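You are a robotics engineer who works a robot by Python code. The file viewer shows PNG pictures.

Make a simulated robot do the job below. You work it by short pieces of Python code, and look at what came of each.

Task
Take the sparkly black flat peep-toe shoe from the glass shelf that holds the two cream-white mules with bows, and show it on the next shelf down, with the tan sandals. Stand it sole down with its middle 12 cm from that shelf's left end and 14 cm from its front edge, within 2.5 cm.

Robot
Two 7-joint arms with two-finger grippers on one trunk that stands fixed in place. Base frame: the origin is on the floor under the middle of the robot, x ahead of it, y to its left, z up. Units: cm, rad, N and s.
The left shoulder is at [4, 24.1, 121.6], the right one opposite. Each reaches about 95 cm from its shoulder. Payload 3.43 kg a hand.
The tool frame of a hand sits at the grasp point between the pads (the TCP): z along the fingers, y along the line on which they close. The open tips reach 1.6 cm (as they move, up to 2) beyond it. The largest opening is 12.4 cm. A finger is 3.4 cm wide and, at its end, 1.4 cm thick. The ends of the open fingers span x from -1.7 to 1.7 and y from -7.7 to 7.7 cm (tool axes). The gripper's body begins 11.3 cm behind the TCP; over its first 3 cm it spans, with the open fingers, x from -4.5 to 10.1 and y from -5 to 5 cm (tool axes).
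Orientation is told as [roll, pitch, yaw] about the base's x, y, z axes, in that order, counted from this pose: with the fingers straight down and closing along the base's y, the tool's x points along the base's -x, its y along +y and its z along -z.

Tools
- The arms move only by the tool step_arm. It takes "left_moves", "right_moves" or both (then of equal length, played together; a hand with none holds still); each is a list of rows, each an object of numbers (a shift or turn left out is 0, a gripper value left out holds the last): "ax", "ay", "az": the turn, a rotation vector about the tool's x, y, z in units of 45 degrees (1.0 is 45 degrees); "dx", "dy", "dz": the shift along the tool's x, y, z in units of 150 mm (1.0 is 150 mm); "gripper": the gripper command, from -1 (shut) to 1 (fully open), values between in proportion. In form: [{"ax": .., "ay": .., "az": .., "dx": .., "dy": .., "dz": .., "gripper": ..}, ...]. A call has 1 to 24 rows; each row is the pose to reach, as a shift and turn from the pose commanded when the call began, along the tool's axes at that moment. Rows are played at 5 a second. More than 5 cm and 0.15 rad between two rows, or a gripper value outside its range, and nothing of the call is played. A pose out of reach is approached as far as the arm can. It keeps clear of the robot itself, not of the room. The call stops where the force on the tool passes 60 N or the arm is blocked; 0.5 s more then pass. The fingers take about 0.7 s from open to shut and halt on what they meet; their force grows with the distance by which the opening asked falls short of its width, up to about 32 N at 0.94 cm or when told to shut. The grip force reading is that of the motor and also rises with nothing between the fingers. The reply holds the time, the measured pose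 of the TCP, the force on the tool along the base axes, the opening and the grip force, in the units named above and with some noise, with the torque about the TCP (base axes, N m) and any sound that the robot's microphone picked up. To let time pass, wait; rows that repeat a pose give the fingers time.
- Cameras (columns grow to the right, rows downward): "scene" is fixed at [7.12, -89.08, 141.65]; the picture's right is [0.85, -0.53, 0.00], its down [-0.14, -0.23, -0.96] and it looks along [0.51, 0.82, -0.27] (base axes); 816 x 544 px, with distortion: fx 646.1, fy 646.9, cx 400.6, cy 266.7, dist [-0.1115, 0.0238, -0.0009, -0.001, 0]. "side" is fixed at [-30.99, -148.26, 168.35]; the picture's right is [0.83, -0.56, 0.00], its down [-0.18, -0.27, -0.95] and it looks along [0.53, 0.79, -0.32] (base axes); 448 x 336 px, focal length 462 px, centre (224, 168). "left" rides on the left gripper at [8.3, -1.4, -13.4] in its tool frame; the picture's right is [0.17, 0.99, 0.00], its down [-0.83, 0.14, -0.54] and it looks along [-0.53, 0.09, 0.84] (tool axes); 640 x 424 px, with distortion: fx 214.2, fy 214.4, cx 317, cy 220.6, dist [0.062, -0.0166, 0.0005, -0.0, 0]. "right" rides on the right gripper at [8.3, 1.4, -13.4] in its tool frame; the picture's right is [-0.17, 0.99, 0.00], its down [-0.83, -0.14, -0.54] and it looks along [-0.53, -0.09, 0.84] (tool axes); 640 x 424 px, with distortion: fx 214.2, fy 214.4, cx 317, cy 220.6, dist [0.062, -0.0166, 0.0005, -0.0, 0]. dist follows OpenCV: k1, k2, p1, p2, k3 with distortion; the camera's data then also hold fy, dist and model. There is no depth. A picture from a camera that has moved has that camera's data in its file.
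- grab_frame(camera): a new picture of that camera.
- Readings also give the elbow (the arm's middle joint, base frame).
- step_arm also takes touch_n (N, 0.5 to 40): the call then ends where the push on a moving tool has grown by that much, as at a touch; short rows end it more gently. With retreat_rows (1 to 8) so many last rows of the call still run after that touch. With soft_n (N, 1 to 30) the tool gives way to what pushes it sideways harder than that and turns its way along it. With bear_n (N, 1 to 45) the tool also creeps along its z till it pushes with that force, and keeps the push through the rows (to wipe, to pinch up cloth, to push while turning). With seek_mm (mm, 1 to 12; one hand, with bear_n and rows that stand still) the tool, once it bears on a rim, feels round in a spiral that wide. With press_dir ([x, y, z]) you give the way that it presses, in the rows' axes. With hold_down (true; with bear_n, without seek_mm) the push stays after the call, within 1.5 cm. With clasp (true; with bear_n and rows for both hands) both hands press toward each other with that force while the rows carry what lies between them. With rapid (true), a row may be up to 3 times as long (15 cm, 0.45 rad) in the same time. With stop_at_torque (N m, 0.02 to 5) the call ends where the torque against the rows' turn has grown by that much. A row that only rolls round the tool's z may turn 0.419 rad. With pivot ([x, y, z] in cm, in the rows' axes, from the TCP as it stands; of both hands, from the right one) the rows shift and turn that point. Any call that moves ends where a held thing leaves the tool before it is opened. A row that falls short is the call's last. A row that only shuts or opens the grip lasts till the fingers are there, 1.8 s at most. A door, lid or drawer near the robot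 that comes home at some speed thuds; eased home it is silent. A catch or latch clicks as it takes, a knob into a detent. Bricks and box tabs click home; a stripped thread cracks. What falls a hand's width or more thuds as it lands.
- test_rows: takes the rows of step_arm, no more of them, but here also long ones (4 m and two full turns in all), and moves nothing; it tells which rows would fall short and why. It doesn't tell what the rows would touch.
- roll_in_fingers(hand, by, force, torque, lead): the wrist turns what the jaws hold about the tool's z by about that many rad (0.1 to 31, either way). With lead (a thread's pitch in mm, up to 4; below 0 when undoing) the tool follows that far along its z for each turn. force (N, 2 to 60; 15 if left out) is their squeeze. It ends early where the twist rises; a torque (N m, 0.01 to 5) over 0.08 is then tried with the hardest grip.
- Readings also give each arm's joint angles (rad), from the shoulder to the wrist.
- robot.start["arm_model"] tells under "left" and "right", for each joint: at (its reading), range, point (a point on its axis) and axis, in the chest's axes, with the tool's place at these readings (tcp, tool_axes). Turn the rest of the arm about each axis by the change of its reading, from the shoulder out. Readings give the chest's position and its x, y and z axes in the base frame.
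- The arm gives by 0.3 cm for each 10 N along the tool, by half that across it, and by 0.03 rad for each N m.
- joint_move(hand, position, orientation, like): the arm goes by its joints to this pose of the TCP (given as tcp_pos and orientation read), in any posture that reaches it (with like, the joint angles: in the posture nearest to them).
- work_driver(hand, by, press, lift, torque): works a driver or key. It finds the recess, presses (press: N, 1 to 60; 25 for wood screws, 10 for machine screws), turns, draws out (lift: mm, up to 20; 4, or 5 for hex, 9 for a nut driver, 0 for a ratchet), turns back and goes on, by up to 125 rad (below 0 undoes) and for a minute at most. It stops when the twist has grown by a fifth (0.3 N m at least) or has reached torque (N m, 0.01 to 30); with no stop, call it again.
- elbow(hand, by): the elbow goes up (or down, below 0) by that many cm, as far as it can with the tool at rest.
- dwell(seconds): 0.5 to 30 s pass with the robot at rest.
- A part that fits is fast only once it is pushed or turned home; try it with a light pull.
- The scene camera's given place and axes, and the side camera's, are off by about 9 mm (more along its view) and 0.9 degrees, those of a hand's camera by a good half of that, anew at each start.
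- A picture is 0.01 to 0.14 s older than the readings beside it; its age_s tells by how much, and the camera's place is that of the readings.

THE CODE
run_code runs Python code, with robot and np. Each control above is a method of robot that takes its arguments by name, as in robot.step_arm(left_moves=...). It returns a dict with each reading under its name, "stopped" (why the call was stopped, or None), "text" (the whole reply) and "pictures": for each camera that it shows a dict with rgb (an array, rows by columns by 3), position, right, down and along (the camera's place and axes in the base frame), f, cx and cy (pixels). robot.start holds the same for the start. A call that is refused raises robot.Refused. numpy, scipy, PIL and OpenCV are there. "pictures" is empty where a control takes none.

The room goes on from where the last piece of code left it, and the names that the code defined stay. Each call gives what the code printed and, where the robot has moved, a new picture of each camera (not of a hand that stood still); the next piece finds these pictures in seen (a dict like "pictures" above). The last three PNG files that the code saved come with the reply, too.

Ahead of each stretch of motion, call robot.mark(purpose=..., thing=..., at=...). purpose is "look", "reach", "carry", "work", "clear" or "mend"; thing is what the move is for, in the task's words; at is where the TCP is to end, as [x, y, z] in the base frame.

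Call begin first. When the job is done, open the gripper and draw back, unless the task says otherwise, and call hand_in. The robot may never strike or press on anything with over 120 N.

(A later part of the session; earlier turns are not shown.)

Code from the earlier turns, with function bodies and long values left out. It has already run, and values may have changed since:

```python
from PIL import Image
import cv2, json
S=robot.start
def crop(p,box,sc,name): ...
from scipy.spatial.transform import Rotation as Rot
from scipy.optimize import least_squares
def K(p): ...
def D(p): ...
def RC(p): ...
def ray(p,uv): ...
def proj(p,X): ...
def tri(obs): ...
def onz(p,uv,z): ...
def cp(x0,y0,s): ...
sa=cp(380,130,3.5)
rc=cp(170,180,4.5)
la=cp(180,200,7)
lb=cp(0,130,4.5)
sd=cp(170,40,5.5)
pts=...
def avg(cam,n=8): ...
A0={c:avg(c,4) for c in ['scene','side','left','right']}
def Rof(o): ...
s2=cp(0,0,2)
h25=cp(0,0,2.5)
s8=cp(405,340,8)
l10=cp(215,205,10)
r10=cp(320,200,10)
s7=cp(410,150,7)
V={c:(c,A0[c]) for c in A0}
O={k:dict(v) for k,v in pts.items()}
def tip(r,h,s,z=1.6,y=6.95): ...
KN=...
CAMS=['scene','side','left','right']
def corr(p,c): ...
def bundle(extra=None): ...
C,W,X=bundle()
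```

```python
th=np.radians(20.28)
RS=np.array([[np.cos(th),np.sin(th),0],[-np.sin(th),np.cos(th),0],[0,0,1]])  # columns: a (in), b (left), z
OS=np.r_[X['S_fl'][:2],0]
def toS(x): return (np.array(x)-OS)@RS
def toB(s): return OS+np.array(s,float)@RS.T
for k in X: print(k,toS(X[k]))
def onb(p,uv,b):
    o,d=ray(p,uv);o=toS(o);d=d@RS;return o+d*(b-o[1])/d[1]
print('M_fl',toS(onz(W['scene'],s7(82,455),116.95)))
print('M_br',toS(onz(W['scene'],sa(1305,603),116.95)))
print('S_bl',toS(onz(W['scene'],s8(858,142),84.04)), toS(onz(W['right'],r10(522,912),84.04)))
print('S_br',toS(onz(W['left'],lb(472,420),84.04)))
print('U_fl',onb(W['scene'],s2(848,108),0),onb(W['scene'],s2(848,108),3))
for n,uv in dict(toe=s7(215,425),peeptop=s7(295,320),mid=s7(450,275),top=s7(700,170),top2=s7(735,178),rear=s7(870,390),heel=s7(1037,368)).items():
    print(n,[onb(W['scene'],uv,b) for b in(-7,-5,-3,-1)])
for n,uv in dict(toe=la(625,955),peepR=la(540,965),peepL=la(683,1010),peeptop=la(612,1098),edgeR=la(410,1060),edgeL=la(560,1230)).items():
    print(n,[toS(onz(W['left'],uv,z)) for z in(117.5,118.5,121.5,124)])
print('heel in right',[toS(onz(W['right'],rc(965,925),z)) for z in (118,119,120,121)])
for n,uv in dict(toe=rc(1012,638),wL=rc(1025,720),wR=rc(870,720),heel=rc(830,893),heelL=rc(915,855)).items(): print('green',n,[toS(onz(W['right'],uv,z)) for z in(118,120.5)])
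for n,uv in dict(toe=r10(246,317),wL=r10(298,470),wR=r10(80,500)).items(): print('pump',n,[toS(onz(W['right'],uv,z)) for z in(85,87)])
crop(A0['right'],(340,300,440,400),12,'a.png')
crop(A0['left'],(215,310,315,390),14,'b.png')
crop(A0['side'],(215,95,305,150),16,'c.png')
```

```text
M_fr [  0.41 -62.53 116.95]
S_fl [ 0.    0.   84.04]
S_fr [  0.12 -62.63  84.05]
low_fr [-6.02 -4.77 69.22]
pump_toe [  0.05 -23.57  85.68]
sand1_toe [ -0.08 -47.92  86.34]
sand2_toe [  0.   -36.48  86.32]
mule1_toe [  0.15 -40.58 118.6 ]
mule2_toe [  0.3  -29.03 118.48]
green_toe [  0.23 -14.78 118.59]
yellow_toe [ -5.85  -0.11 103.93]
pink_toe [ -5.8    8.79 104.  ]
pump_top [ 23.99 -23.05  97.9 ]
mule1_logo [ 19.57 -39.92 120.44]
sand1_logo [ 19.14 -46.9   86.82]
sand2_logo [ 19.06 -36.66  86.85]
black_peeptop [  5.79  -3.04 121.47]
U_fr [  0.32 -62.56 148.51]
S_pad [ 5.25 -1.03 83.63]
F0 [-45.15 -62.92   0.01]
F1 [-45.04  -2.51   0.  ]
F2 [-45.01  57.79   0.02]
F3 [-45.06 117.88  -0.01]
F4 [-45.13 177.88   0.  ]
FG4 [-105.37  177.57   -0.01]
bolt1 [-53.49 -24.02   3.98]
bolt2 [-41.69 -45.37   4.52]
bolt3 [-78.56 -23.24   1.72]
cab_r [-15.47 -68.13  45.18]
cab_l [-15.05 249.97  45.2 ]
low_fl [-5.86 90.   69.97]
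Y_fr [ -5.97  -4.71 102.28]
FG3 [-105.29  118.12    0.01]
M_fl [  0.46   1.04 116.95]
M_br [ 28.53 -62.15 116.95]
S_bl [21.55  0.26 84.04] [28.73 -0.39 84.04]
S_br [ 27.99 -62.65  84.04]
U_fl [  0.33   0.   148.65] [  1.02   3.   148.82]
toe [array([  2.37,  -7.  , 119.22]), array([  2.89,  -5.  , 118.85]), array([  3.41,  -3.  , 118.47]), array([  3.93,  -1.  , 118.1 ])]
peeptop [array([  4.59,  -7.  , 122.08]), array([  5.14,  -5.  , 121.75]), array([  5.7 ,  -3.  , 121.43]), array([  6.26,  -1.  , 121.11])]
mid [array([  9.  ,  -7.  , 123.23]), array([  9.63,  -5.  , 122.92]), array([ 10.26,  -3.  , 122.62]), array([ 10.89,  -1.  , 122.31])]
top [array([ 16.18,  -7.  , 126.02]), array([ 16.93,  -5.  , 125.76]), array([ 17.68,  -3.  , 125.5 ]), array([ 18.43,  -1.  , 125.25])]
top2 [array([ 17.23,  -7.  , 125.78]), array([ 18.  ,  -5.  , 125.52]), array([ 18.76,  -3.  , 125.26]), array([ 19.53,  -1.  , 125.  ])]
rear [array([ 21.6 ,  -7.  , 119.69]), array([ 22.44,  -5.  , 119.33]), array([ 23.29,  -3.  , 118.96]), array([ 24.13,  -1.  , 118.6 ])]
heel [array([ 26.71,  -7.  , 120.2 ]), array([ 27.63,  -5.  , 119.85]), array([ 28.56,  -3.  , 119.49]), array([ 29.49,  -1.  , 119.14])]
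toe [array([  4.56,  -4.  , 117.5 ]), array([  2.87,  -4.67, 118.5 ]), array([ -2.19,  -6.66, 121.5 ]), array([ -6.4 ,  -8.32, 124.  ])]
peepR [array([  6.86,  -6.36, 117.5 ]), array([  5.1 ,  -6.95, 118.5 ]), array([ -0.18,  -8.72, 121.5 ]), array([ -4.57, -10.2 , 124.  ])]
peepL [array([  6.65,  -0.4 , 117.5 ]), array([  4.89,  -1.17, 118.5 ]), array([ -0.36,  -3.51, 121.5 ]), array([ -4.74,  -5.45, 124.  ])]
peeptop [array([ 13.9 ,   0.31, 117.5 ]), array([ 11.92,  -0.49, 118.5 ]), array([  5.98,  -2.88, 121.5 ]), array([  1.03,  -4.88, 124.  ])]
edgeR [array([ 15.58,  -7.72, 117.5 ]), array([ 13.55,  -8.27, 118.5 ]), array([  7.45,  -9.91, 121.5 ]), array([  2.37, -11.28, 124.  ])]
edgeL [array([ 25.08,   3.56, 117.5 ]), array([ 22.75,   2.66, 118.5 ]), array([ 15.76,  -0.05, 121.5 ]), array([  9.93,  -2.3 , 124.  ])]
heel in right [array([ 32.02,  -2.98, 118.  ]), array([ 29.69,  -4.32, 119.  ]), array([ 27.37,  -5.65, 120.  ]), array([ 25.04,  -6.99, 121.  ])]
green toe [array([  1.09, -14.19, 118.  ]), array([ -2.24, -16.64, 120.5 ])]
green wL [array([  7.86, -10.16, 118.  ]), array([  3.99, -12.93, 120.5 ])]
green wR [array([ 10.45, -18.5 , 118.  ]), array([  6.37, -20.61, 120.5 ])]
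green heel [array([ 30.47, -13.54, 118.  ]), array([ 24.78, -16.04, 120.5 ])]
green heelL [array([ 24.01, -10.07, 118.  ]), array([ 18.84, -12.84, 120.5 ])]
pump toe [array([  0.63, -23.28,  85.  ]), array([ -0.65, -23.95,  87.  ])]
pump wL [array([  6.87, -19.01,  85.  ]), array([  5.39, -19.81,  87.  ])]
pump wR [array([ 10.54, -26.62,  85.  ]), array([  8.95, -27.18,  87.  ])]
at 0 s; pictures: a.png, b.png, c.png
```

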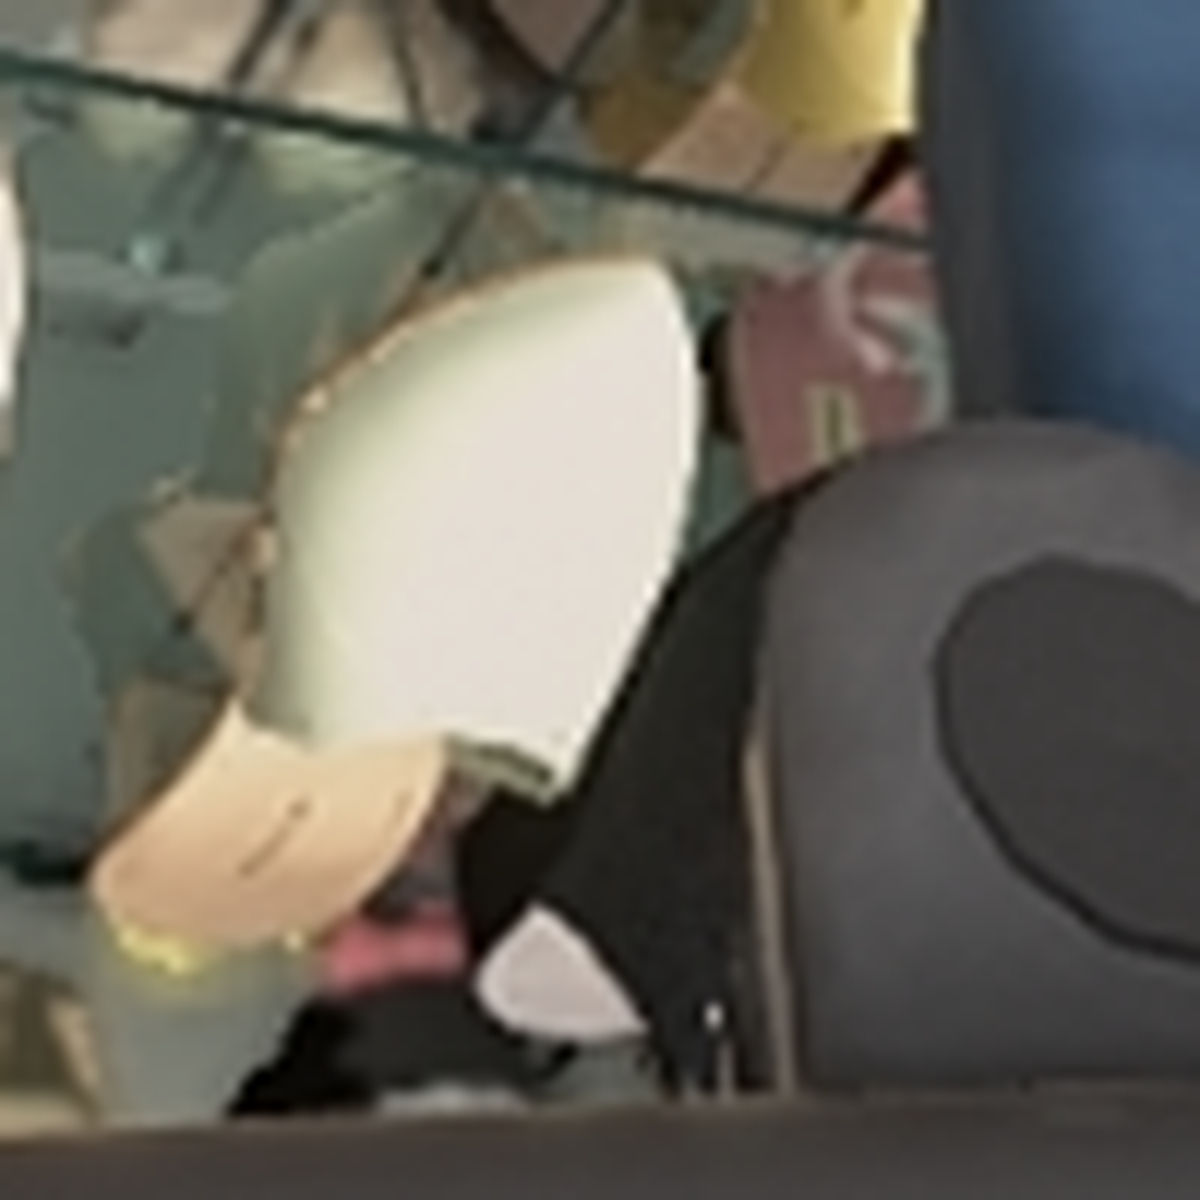

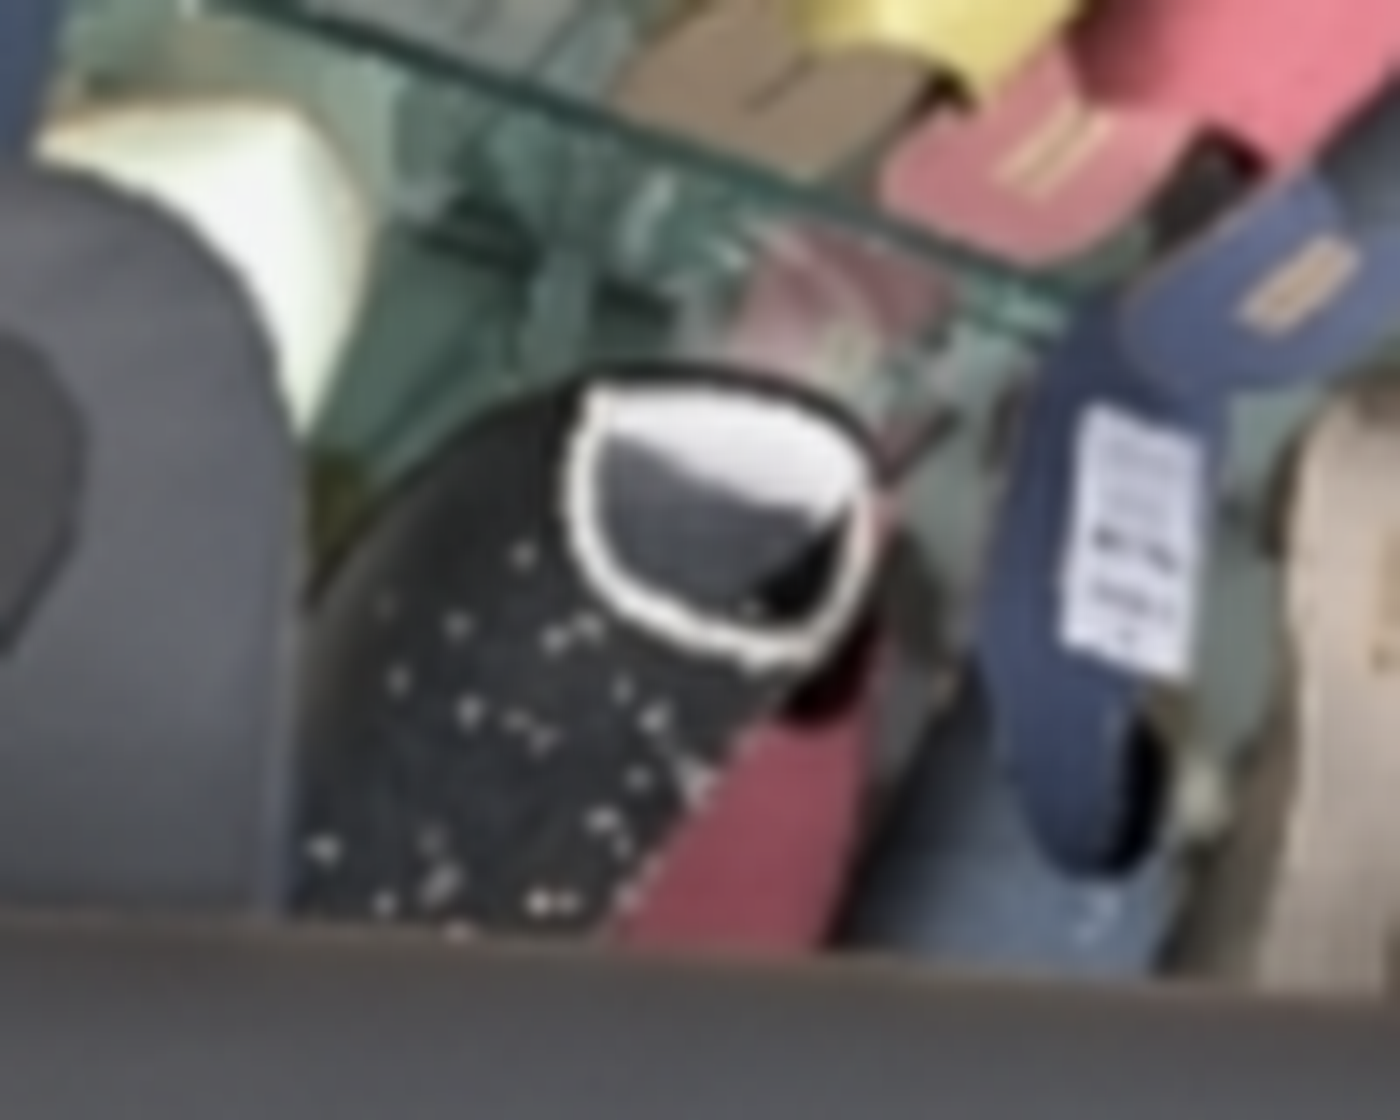

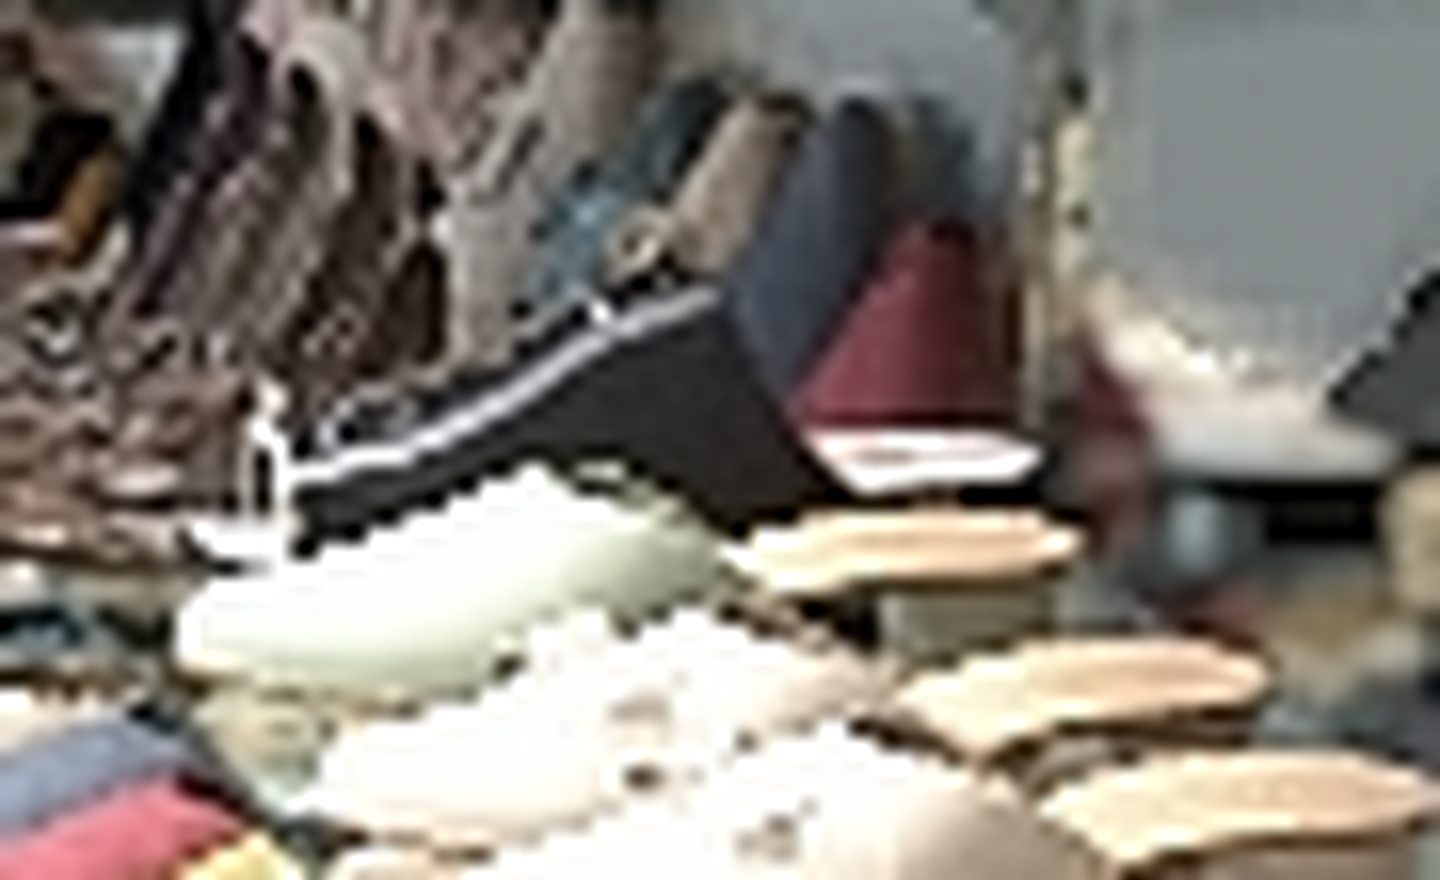

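```python
print('N_fr',toS(tri([(W['scene'],s2(795,256)),(W['side'],sd(188,292))])[0]), onb(W['scene'],s2(795,256),-4.7), onb(W['scene'],s2(795,264),-4.7),onb(W['scene'],s2(1120,258),-4.7))
def ortho(p,origin,ex,ey,xr,yr,sc,name=None,grid=1,lab=2):
    xs=np.arange(xr[0],xr[1],1/sc);ys=np.arange(yr[1],yr[0],-1/sc)
    G=np.array(origin)+xs[None,:,None]*np.array(ex)+ys[:,None,None]*np.array(ey)
    Xc=(G-p['position'])@RC(p).T
    x=Xc[...,0]/Xc[...,2];y=Xc[...,1]/Xc[...,2];k1,k2,p1,p2,k3=D(p);r2=x*x+y*y;f=1+k1*r2+k2*r2*r2
    u=(x*f+2*p1*x*y+p2*(r2+2*x*x))*p['f']+p['cx'];v=(y*f+p1*(r2+2*y*y)+2*p2*x*y)*p.get('fy',p['f'])+p['cy']
    u[(Xc[...,2]<=0)|(r2>4)]=-9
    im=cv2.remap(p['rgb'],u.astype('f4'),v.astype('f4'),cv2.INTER_CUBIC)
    ov=im.copy()
    for g in np.arange(np.ceil(xr[0]/grid)*grid,xr[1],grid):
        c=int((g-xr[0])*sc);cv2.line(ov,(c,0),(c,im.shape[0]),(255,255,0),1)
        if g%lab==0: cv2.putText(im,'%g'%g,(c+2,14),0,.5,(255,0,0),2);cv2.putText(ov,'%g'%g,(c+2,14),0,.5,(255,0,0),2)
    for g in np.arange(np.ceil(yr[0]/grid)*grid,yr[1],grid):
        c=int((yr[1]-g)*sc);cv2.line(ov,(0,c),(im.shape[1],c),(255,255,0),1)
        if g%lab==0: cv2.putText(im,'%g'%g,(2,c-2),0,.5,(255,0,0),2);cv2.putText(ov,'%g'%g,(2,c-2),0,.5,(255,0,0),2)
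    im=cv2.addWeighted(im,.7,ov,.3,0)
    if name: Image.fromarray(im).save(name)
    return im
R=Rof(S['right_orientation']);t=np.array(S['right_tcp_pos'])
ortho(W['right'],t+R[:,0]*1.3,R[:,1],R[:,2],(-10,10),(-13,4),60,'a.png')
crop(A0['scene'],(330,0,630,200),5,'b.png')
crop(A0['side'],(50,0,200,130),10,'c.png')
```

```text
N_fr [ -6.31  -5.1  134.83] [ -5.71  -4.7  134.83] [ -5.71  -4.7  134.08] [ 27.22  -4.7  134.62]
at 0 s; pictures: a.png, b.png, c.png
```

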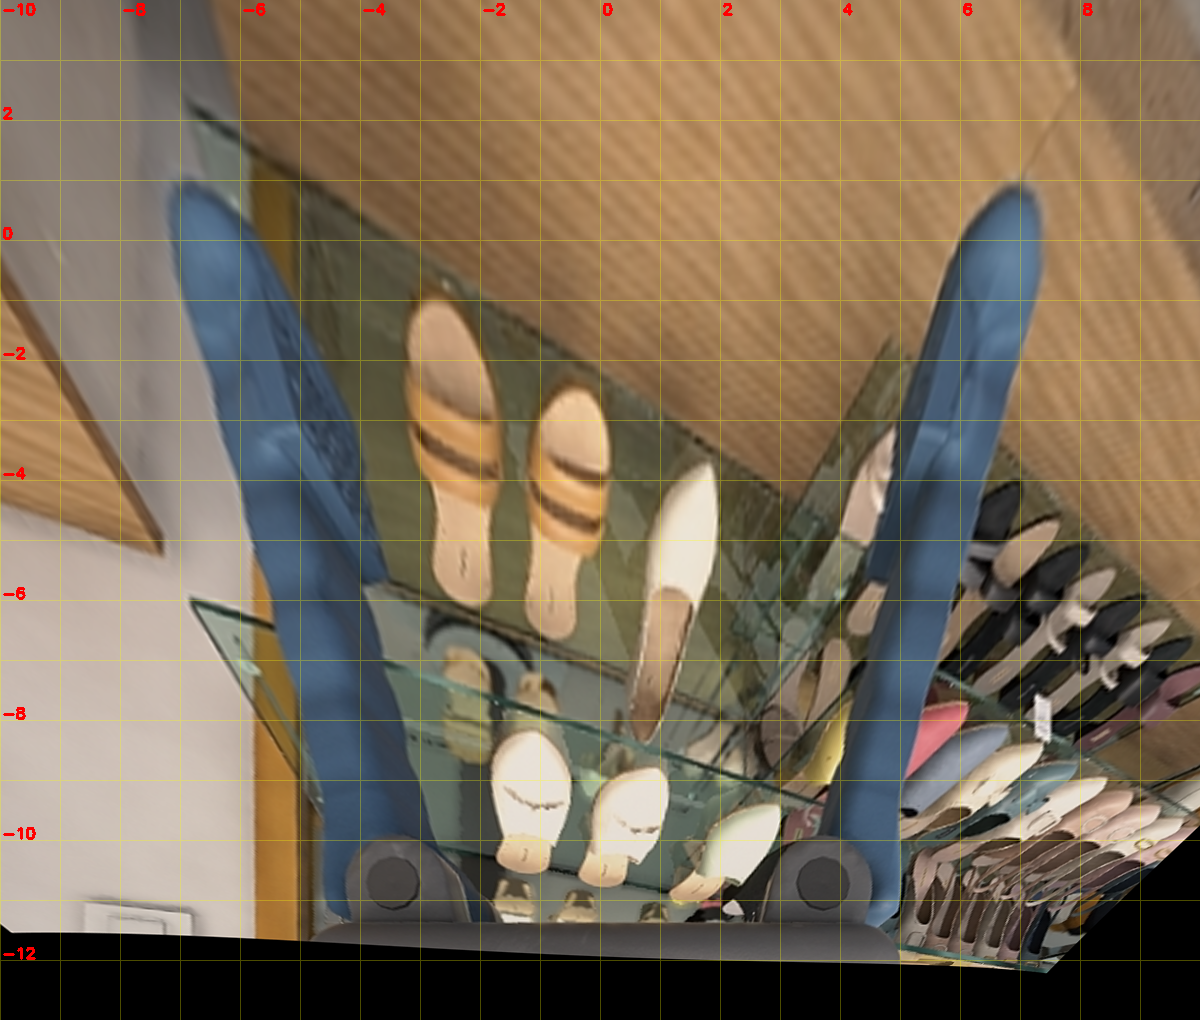

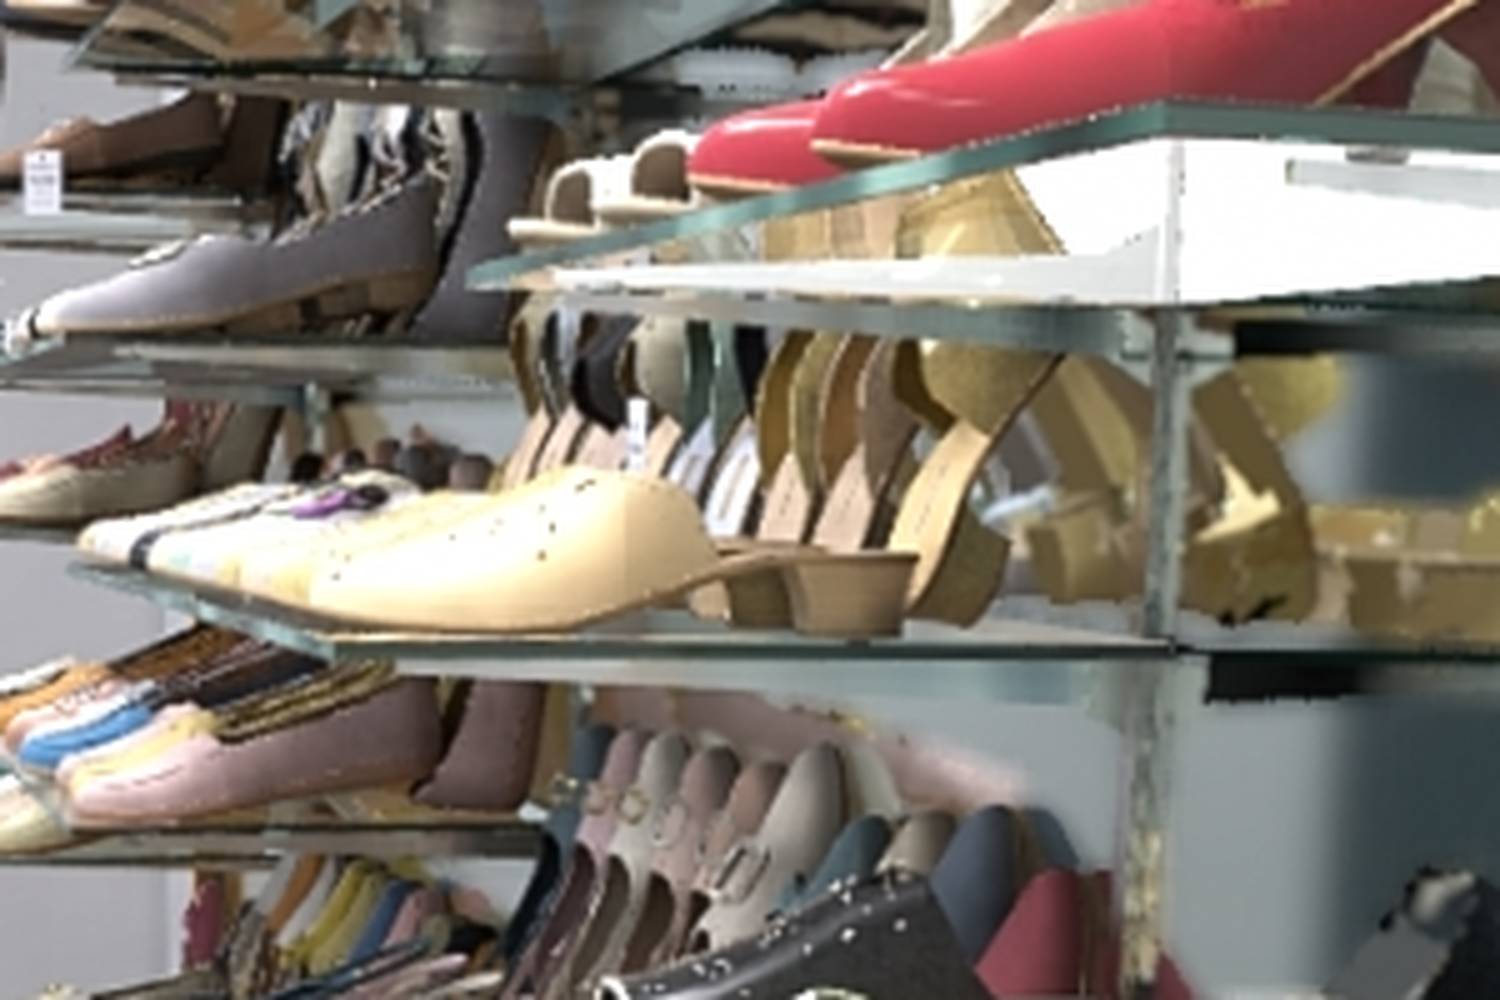

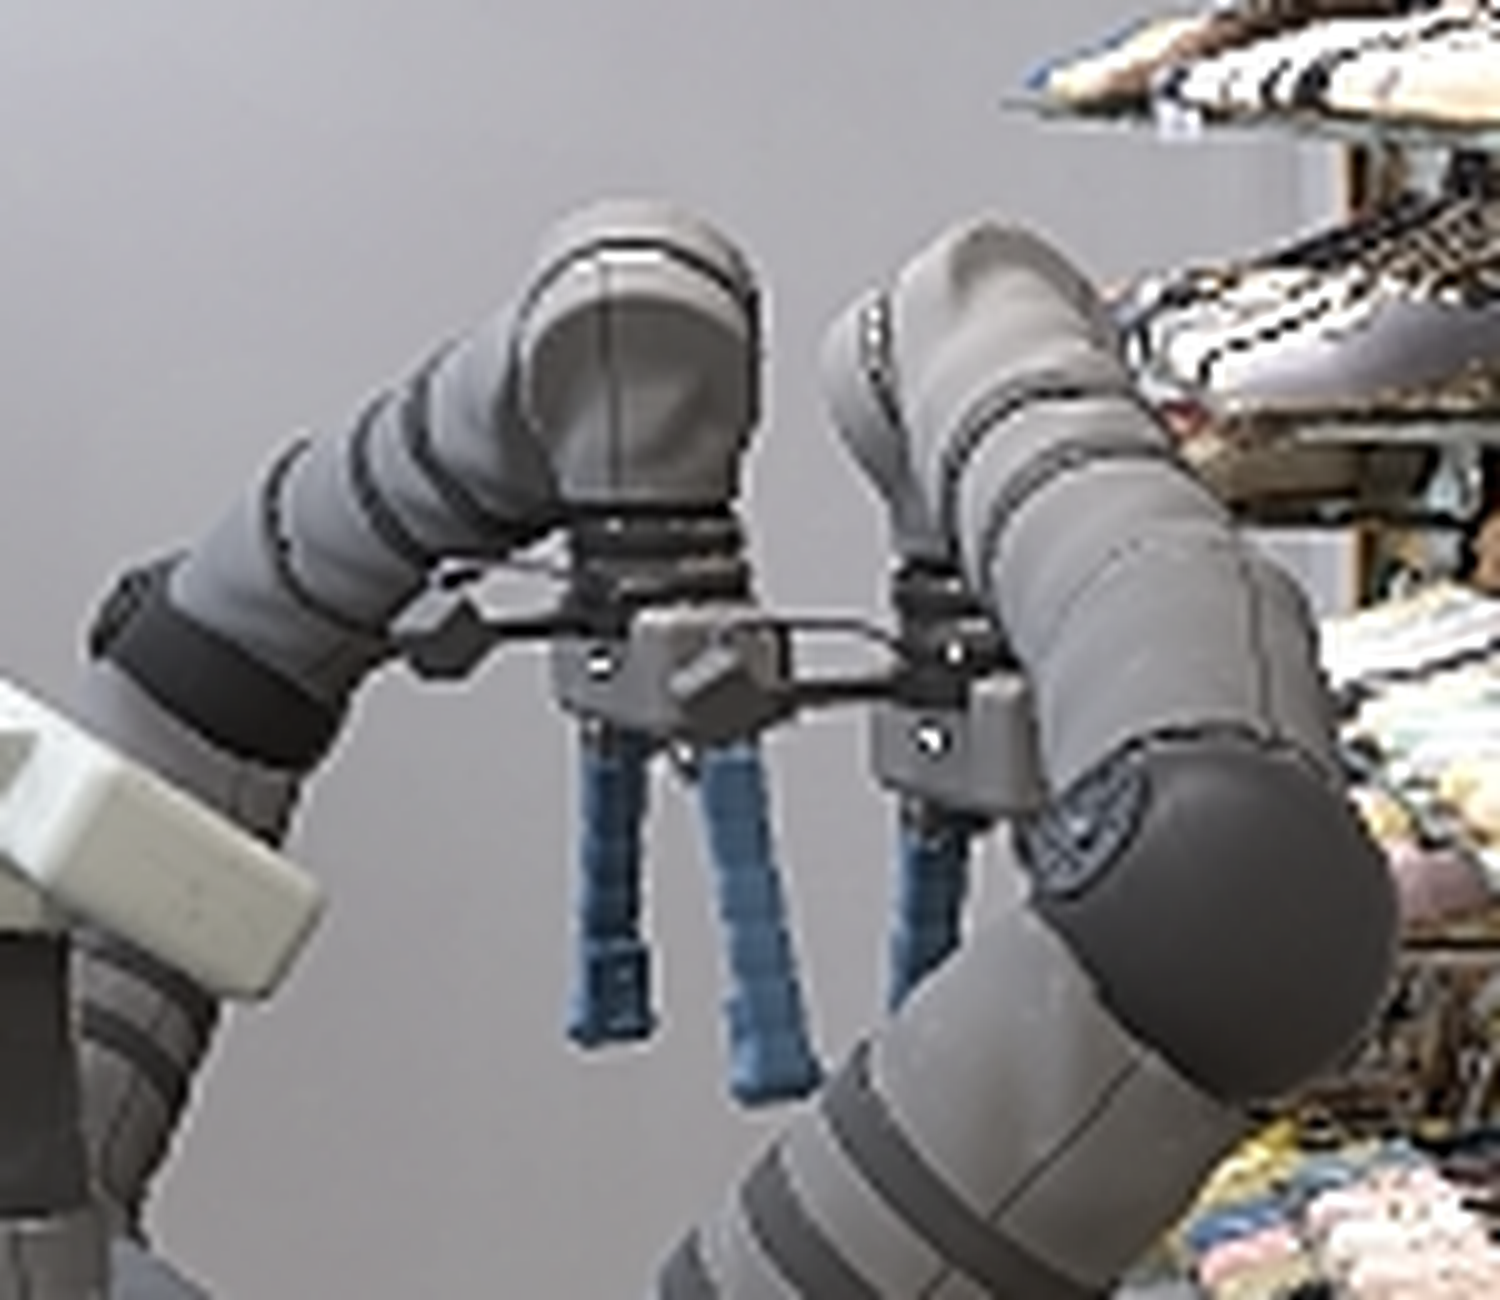

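```python
b5=cp(330,0,5)
print('bracket',[onb(W['scene'],b5(*u),-3.7) for u in [(410,665),(410,678),(700,688),(1090,700)]])
AM=S['arm_model']['left'];CH=np.array([0,0,121.6])
def fk(q):
    T=np.eye(4);P=[]
    for i in range(7):
        p=np.array(AM['point'][i]);P.append(T[:3,:3]@p+T[:3,3]+CH)
        Ri=Rot.from_rotvec(np.array(AM['axis'][i])*(q[i]-AM['at'][i])).as_matrix()
        Ti=np.eye(4);Ti[:3,:3]=Ri;Ti[:3,3]=p-Ri@p;T=T@Ti
    return T[:3,:3]@AM['tcp']+T[:3,3]+CH,T[:3,:3]@np.array(AM['tool_axes']).T,np.array(P)
LO,HI=np.array(AM['range']).T
def ik(p,R,q0,w=.05):
    def f(q):
        t,Rr,_=fk(q);return np.r_[t-p,30*Rot.from_matrix(Rr@R.T).as_rotvec(),w*(q-q0)]
    s=least_squares(f,np.clip(q0,LO+1e-3,HI-1e-3),bounds=(LO,HI));return s.x,np.linalg.norm(s.fun[:6])
def Rg(pitch,up,yaw=0):
    t=np.radians(pitch);z=np.array([np.cos(t),0,-np.sin(t)]);x=np.array([np.sin(t),0,np.cos(t)])*(1 if up else -1)
    return RS@Rot.from_euler('z',yaw,degrees=True).as_matrix()@np.c_[x,np.cross(z,x),z]
def row(p0,Ra,p,R,g=None):
    d=Ra.T@(p-p0)/15;a=Rot.from_matrix(Ra.T@R).as_rotvec()/(np.pi/4)
    r=dict(dx=d[0],dy=d[1],dz=d[2],ax=a[0],ay=a[1],az=a[2]);r={k:float(v) for k,v in r.items()}
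    if g is not None:r['gripper']=float(g)
    return r
pL=np.array(S['left_tcp_pos']);RL=Rof(S['left_orientation']);qL=np.array(S['left_joint angles'])
print('start in shelf frame',toS(pL),toS(S['right_tcp_pos']))
for up,pit in[(False,17),(True,3)]:
    R1=Rg(pit,up);p1=toB([-10,-4.3,123])
    rv=Rot.from_matrix(RL.T@R1).as_rotvec();print('up',up,'turn',np.degrees(np.linalg.norm(rv)))
    q=qL.copy()
    for s in np.linspace(0,1,21)[1:]:
        q,e=ik(pL+(p1-pL)*s,RL@Rot.from_rotvec(rv*s).as_matrix(),q)
        if round(s*20)%4==0: print(round(s,2),q,round(e,2),fk(q)[2][3],fk(q)[2][5])
    WP=[[-10,-4.3,123],[11.5,-4.3,120],[-19,-4.3,121],[-19,-12,90],[10,-12,87]]
    for a,b in zip(WP[:-1],WP[1:]):
        for s in np.linspace(0,1,11)[1:]: q,e=ik(toB(np.array(a)*(1-s)+np.array(b)*s),R1,q)
        print(b,q,round(e,2),toS(fk(q)[2][3]),toS(fk(q)[2][5]))
    print(robot.test_rows(left_moves=[row(pL,RL,toB(w),R1) for w in WP])['text'])
```

```text
bracket [array([ -2.71,  -3.7 , 133.82]), array([ -2.7 ,  -3.7 , 133.33]), array([  8.85,  -3.7 , 132.88]), array([ 25.21,  -3.7 , 132.38])]
start in shelf frame [-42.16 -20.64 135.27] [-31.96 -42.39 135.18]
up False turn 76.45820545923021
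0.2 [ 2.39  0.73 -1.47  1.92 -1.8   2.27 -2.65] 0.0 [ 23.79  46.2  143.33] [ 31.76  16.55 156.51]
0.4 [ 2.28  0.82 -1.46  2.03 -1.96  2.01 -2.61] 0.0 [ 24.53  48.73 139.62] [ 33.31  18.84 151.71]
0.6 [ 2.12  0.91 -1.46  2.12 -2.16  1.72 -2.56] 0.0 [ 24.96  51.21 134.96] [ 35.75  21.4  145.53]
0.8 [ 1.93  0.99 -1.47  2.14 -2.39  1.37 -2.49] 0.0 [ 25.1   53.1  129.76] [ 39.42  24.12 138.23]
1.0 [ 1.69  1.02 -1.46  2.06 -2.66  0.96 -2.36] 0.0 [ 25.57  53.76 124.48] [ 44.57  26.86 130.17]
[11.5, -4.3, 120] [ 1.62  0.49 -1.49  1.2  -2.44  0.63 -2.55] 0.0 [-43.98   4.43 123.53] [-11.93  -4.3  127.17]
[-19, -4.3, 121] [ 1.65  1.25 -1.43  2.34 -2.71  1.   -2.31] 0.0 [-68.68  15.76 123.14] [-42.43  -4.3  128.17]
[-19, -12, 90] [ 0.02  0.66 -0.38  2.09 -2.86  0.58 -3.  ] 5.15 [-74.75   0.5   92.02] [-42.3   -6.08  96.54]
[10, -12, 87] [ 0.77  0.15 -0.7   0.97 -2.86  0.33 -3.  ] 1.61 [-46.18  -8.37  97.09] [-12.97 -10.29  93.98]
left hand would fall short: row 4, 5 (row 4: joint 5 at its end (1 is at the shoulder); short by 27.1 cm and 0.0 rad; another posture of the arm reaches the last pose)
up True turn 162.07956826520447
0.2 [ 2.19  0.86 -1.33  1.84 -1.53  2.12 -2.14] 0.0 [ 24.92  49.98 137.27] [ 37.24  24.79 155.44]
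0.4 [ 1.93  1.06 -1.22  1.91 -1.43  1.63 -1.66] 0.0 [ 22.89  54.59 129.76] [ 40.19  32.55 147.98]
0.6 [ 1.69  1.2  -1.19  2.03 -1.42  1.05 -1.11] 0.0 [ 19.63  57.25 124.69] [ 40.87  35.76 138.96]
0.8 [ 1.48  1.21 -1.19  2.13 -2.02  0.59 -0.1 ] 0.0 [ 19.6   57.41 121.34] [ 41.3   33.68 130.43]
1.0 [ 0.81  0.75 -0.47  2.09 -2.86  1.04  0.27] 1.28 [ 25.98  48.16 104.55] [ 44.1   28.58 124.67]
[11.5, -4.3, 120] [ 1.1   0.32 -0.66  1.28 -2.85  0.66  0.16] 0.0 [-43.26  -0.6  107.66] [-12.97  -4.3  121.28]
[-19, -4.3, 121] [ 0.48  0.74 -0.14  2.37 -2.86  1.18  0.13] 0.87 [-64.63   7.22  98.7 ] [-43.56  -3.27 122.41]
[-19, -12, 90] [-0.2  -0.11  0.05  2.05 -2.43  0.64 -1.09] 0.0 [-73.19 -26.05  85.3 ] [-43.47 -12.    91.28]
[10, -12, 87] [ 0.6  -0.19  0.02  0.89 -1.74  0.29 -1.73] 0.0 [-46.55 -19.54  93.78] [-14.47 -12.    88.28]
left hand would fall short: row 1, 2, 3, 4, 5 (row 1: joint 5 at its end (1 is at the shoulder); short by 1.0 cm and 0.07 rad; another posture of the arm reaches the last pose)
at 0 s; pictures: scene, side
```

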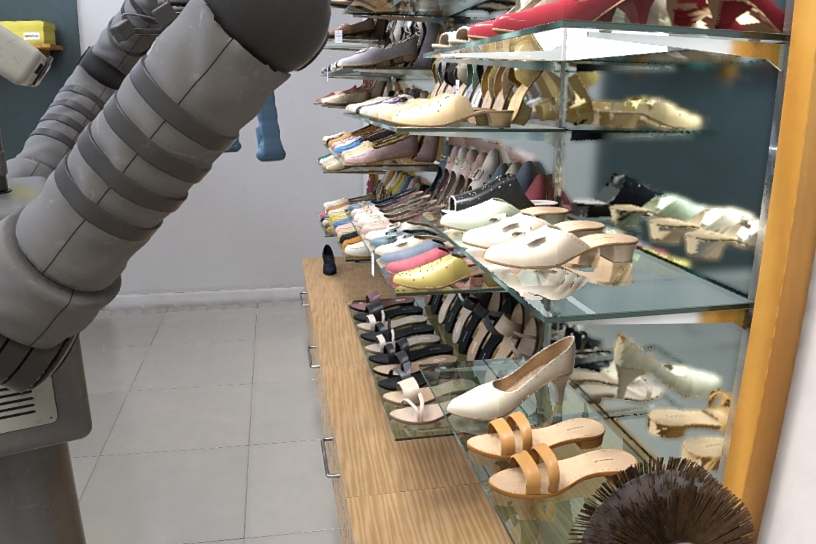

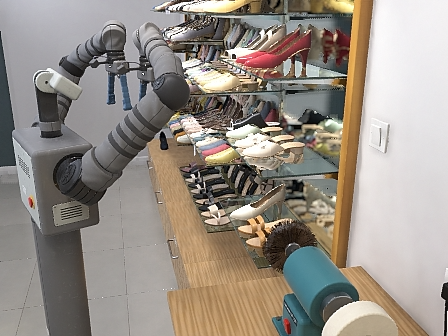

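```python
def top(p,z,br=(-30,10),ar=(-8,32),sc=28,name=None):
    # picture: right = -b (as seen from the robot), up = +a ; column labels are -b
    return ortho(p,toB([0,0,z]),-RS[:,1],RS[:,0],(-br[1],-br[0]),ar,sc,name,grid=2)
Image.fromarray(np.hstack([top(W['left'],117.5,(-22,4)),top(W['right'],117.5,(-22,4))])).save('a.png')
ortho(W['scene'],toB([0,-4.3,0]),RS[:,0],[0,0,1],(-10,32),(108,140),32,'b.png')
Rr=Rof(S['left_orientation'])
ortho(W['side'],pL,-Rr[:,0],-Rr[:,2],(-16,12),(-4,32),30,'c.png')
for up,pit,at in[(False,12,13),(True,0,10.8)]:
  for q0 in ([1.6,1.0,-1.4,2.1,.4,-.9,0.8 if not up else -2.3],[.8,.7,-.5,2.1,.2,-.9,0.2 if not up else -2.8],[.3,0,0.1,2.1,.4,-.9,-.8 if not up else 2.3],[.3,0,0.1,2.1,-2.6,.9,2.3 if not up else -.8]):
    R1=Rg(pit,up);p1=toB([-14,-4.3,122])
    q1,e=ik(p1,R1,np.array(q0));print('up',up,q1,round(e,2))
    Q=np.linspace(qL,q1,41);F=[fk(q) for q in Q]
    print('  turn',np.degrees(sum(Rot.from_matrix(a[1].T@b[1]).magnitude() for a,b in zip(F[:-1],F[1:]))).round(),'len',sum(np.linalg.norm(a[0]-b[0]) for a,b in zip(F[:-1],F[1:])).round(),[toS(f[0]).round().tolist() for f in F[::5]])
    WP=[[-14,-4.3,122],[at,-4.3,120],[at-31,-4.3,121],[at-31,-12,90],[at-1.4,-12,87]];q=q1
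    for a,b in zip(WP[:-1],WP[1:]):
        for s in np.linspace(0,1,11)[1:]: q,e=ik(toB(np.array(a)*(1-s)+np.array(b)*s),R1,q)
        print('   ',b,q,round(e,2),toS(fk(q)[2][3]))
```

```text
up False [ 1.52  1.13 -1.34  2.21  0.81 -0.95  1.38] 0.0
  turn 302.0 len 69.0 [[-42.0, -21.0, 135.0], [-39.0, -24.0, 133.0], [-38.0, -29.0, 133.0], [-35.0, -33.0, 136.0], [-31.0, -34.0, 141.0], [-25.0, -30.0, 143.0], [-18.0, -22.0, 141.0], [-14.0, -13.0, 134.0], [-14.0, -4.0, 122.0]]
    [13, -4.3, 120] [ 1.58  0.47 -1.48  1.16  0.83 -0.52  0.99] 0.0 [-43.27   3.73 122.18]
    [-18, -4.3, 121] [ 1.49  1.24 -1.33  2.33  0.78 -0.96  1.42] 0.0 [-68.23  15.76 121.16]
    [-18, -12, 90] [ 0.77  0.94 -1.48  2.11 -0.35 -1.    1.96] 0.0 [-64.26  11.03 104.54]
    [11.6, -12, 87] [ 1.04  0.24 -1.43  0.89 -0.59 -0.38  2.03] 0.0 [-42.88  -4.72 103.61]
up False [ 0.83  0.8  -0.44  2.21  1.02 -1.34  0.96] 0.0
  turn 303.0 len 91.0 [[-42.0, -21.0, 135.0], [-39.0, -27.0, 133.0], [-39.0, -35.0, 135.0], [-38.0, -39.0, 142.0], [-34.0, -36.0, 150.0], [-26.0, -29.0, 153.0], [-18.0, -19.0, 149.0], [-13.0, -10.0, 137.0], [-14.0, -4.0, 122.0]]
    [13, -4.3, 120] [ 1.21  0.28 -0.68  1.16  0.81 -0.84  0.45] 0.0 [-41.2   -1.38 111.17]
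    [-18, -4.3, 121] [ 0.73  0.9  -0.38  2.33  1.03 -1.32  1.02] 0.0 [-63.37  11.54 105.92]
    [-18, -12, 90] [ 0.03  0.57 -0.51  2.11  0.01 -0.65  0.84] 0.0 [-73.52  -2.2   90.11]
    [11.6, -12, 87] [ 0.78  0.09 -0.7   0.89 -0.04 -0.2   0.69] 0.0 [-45.35 -10.15  97.08]
up False [ 0.73 -0.16  0.24  2.21  1.04 -2.06  0.35] 0.0
  turn 319.0 len 139.0 [[-42.0, -21.0, 135.0], [-39.0, -33.0, 134.0], [-43.0, -45.0, 139.0], [-47.0, -49.0, 152.0], [-45.0, -42.0, 165.0], [-34.0, -29.0, 170.0], [-21.0, -15.0, 161.0], [-14.0, -7.0, 143.0], [-14.0, -4.0, 122.0]]
    [13, -4.3, 120] [ 1.08 -0.13  0.06  1.16  0.59 -1.09 -0.05] 0.0 [-37.54 -13.64 107.12]
    [-18, -4.3, 121] [ 0.67 -0.1   0.25  2.33  1.17 -2.15  0.45] 0.0 [-46.12 -15.09  94.75]
    [-18, -12, 90] [-0.12 -0.28  0.14  2.11  0.88 -0.99 -0.57] 0.0 [-68.43 -30.33  86.13]
    [11.6, -12, 87] [ 0.67 -0.23  0.08  0.89  0.79 -0.38 -0.86] 0.0 [-44.59 -20.14  95.58]
up False [ 0.71  0.59 -0.19  2.18 -2.86  1.49  3.  ] 1.66
  turn 329.0 len 45.0 [[-42.0, -21.0, 135.0], [-36.0, -21.0, 132.0], [-31.0, -22.0, 130.0], [-26.0, -22.0, 128.0], [-21.0, -22.0, 127.0], [-18.0, -20.0, 126.0], [-15.0, -17.0, 126.0], [-14.0, -11.0, 124.0], [-14.0, -4.0, 122.0]]
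    [13, -4.3, 120] [ 1.15  0.19 -0.49  1.16 -2.85  0.92  2.99] 0.0 [-40.34  -4.02 109.18]
    [-18, -4.3, 121] [ 0.61  0.62 -0.1   2.31 -2.86  1.54  3.  ] 1.35 [-59.29   5.55  98.71]
    [-18, -12, 90] [-0.12 -0.28  0.14  2.11 -2.79  0.99  2.04] 0.0 [-68.38 -30.41  86.15]
    [11.6, -12, 87] [ 0.68 -0.28  0.2   0.89 -2.55  0.42  1.95] 0.0 [-44.16 -21.5   96.  ]
up True [ 1.27  1.14 -1.21  2.24  0.34 -0.86 -1.56] 0.0
  turn 190.0 len 62.0 [[-42.0, -21.0, 135.0], [-38.0, -24.0, 132.0], [-36.0, -28.0, 131.0], [-33.0, -32.0, 132.0], [-29.0, -33.0, 136.0], [-24.0, -30.0, 138.0], [-18.0, -23.0, 137.0], [-14.0, -14.0, 131.0], [-14.0, -4.0, 122.0]]
    [10.8, -4.3, 120] [ 1.39  0.54 -1.31  1.31  0.21 -0.47 -1.76] 0.0 [-45.47   5.5  116.59]
    [-20.2, -4.3, 121] [ 1.2   1.31 -1.18  2.42  0.28 -0.86 -1.48] 0.0 [-71.34  15.67 118.21]
    [-20.2, -12, 90] [ 0.56  0.93 -1.39  2.05 -0.81 -1.01 -0.93] 0.0 [-67.46   9.64 101.4 ]
    [9.4, -12, 87] [ 0.96  0.25 -1.44  0.88 -1.15 -0.59 -0.51] 0.0 [-44.57  -4.93 101.07]
up True [ 0.62  0.73 -0.34  2.24  0.72 -1.06 -2.29] 0.0
  turn 230.0 len 86.0 [[-42.0, -21.0, 135.0], [-39.0, -27.0, 132.0], [-39.0, -34.0, 133.0], [-38.0, -38.0, 139.0], [-35.0, -37.0, 146.0], [-28.0, -31.0, 150.0], [-20.0, -21.0, 147.0], [-15.0, -11.0, 137.0], [-14.0, -4.0, 122.0]]
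    [10.8, -4.3, 120] [ 1.05  0.32 -0.63  1.31  0.57 -0.61 -2.64] 0.0 [-43.94  -0.73 106.23]
    [-20.2, -4.3, 121] [ 0.44  0.85 -0.2   2.42  0.74 -1.06 -2.22] 0.0 [-67.5    9.05 100.53]
    [-20.2, -12, 90] [-0.18  0.39 -0.31  2.05 -0.13 -0.22 -2.6 ] 0.0 [-77.94  -9.91  87.32]
    [9.4, -12, 87] [ 0.62 -0.01 -0.39  0.88 -0.25  0.13 -2.75] 0.0 [-47.8  -14.22  93.5 ]
up True [ 0.65 -0.4   0.43  2.23  0.96 -1.76  3.  ] 0.87
  turn 400.0 len 147.0 [[-42.0, -21.0, 135.0], [-40.0, -33.0, 134.0], [-45.0, -46.0, 138.0], [-51.0, -50.0, 151.0], [-50.0, -42.0, 165.0], [-40.0, -27.0, 171.0], [-26.0, -13.0, 163.0], [-15.0, -5.0, 144.0], [-14.0, -4.0, 122.0]]
    [10.8, -4.3, 120] [ 0.96 -0.32  0.34  1.31  0.62 -0.97  2.67] 0.0 [-38.32 -20.16 103.91]
    [-20.2, -4.3, 121] [ 0.55 -0.4   0.49  2.39  1.12 -1.83  3.  ] 2.35 [-47.12 -26.09  93.74]
    [-20.2, -12, 90] [-0.19 -0.4   0.29  2.05  1.33 -0.93  2.04] 0.0 [-69.04 -34.77  87.58]
    [9.4, -12, 87] [ 0.62 -0.34  0.39  0.88  1.54 -0.51  1.32] 0.0 [-45.42 -23.61  94.89]
up True [ 0.56  0.6  -0.18  2.22 -2.86  1.11  0.02] 1.39
  turn 167.0 len 48.0 [[-42.0, -21.0, 135.0], [-35.0, -21.0, 132.0], [-29.0, -22.0, 129.0], [-23.0, -23.0, 127.0], [-19.0, -23.0, 126.0], [-15.0, -21.0, 126.0], [-13.0, -17.0, 125.0], [-12.0, -11.0, 124.0], [-14.0, -4.0, 122.0]]
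    [10.8, -4.3, 120] [ 0.98  0.2  -0.41  1.31 -2.86  0.68 -0.1 ] 0.04 [-42.95  -4.32 103.85]
    [-20.2, -4.3, 121] [ 0.38  0.59 -0.01  2.4  -2.86  1.2  -0.04] 0.78 [-64.21   3.16  94.56]
    [-20.2, -12, 90] [-0.24  0.08 -0.07  2.05 -2.34  0.39 -0.91] 0.0 [-76.71 -20.4   85.37]
    [9.4, -12, 87] [ 0.69  0.11 -0.71  0.88 -2.03 -0.21 -0.49] 0.0 [-47.51 -10.38  94.95]
at 0 s; pictures: a.png, b.png, c.png
```

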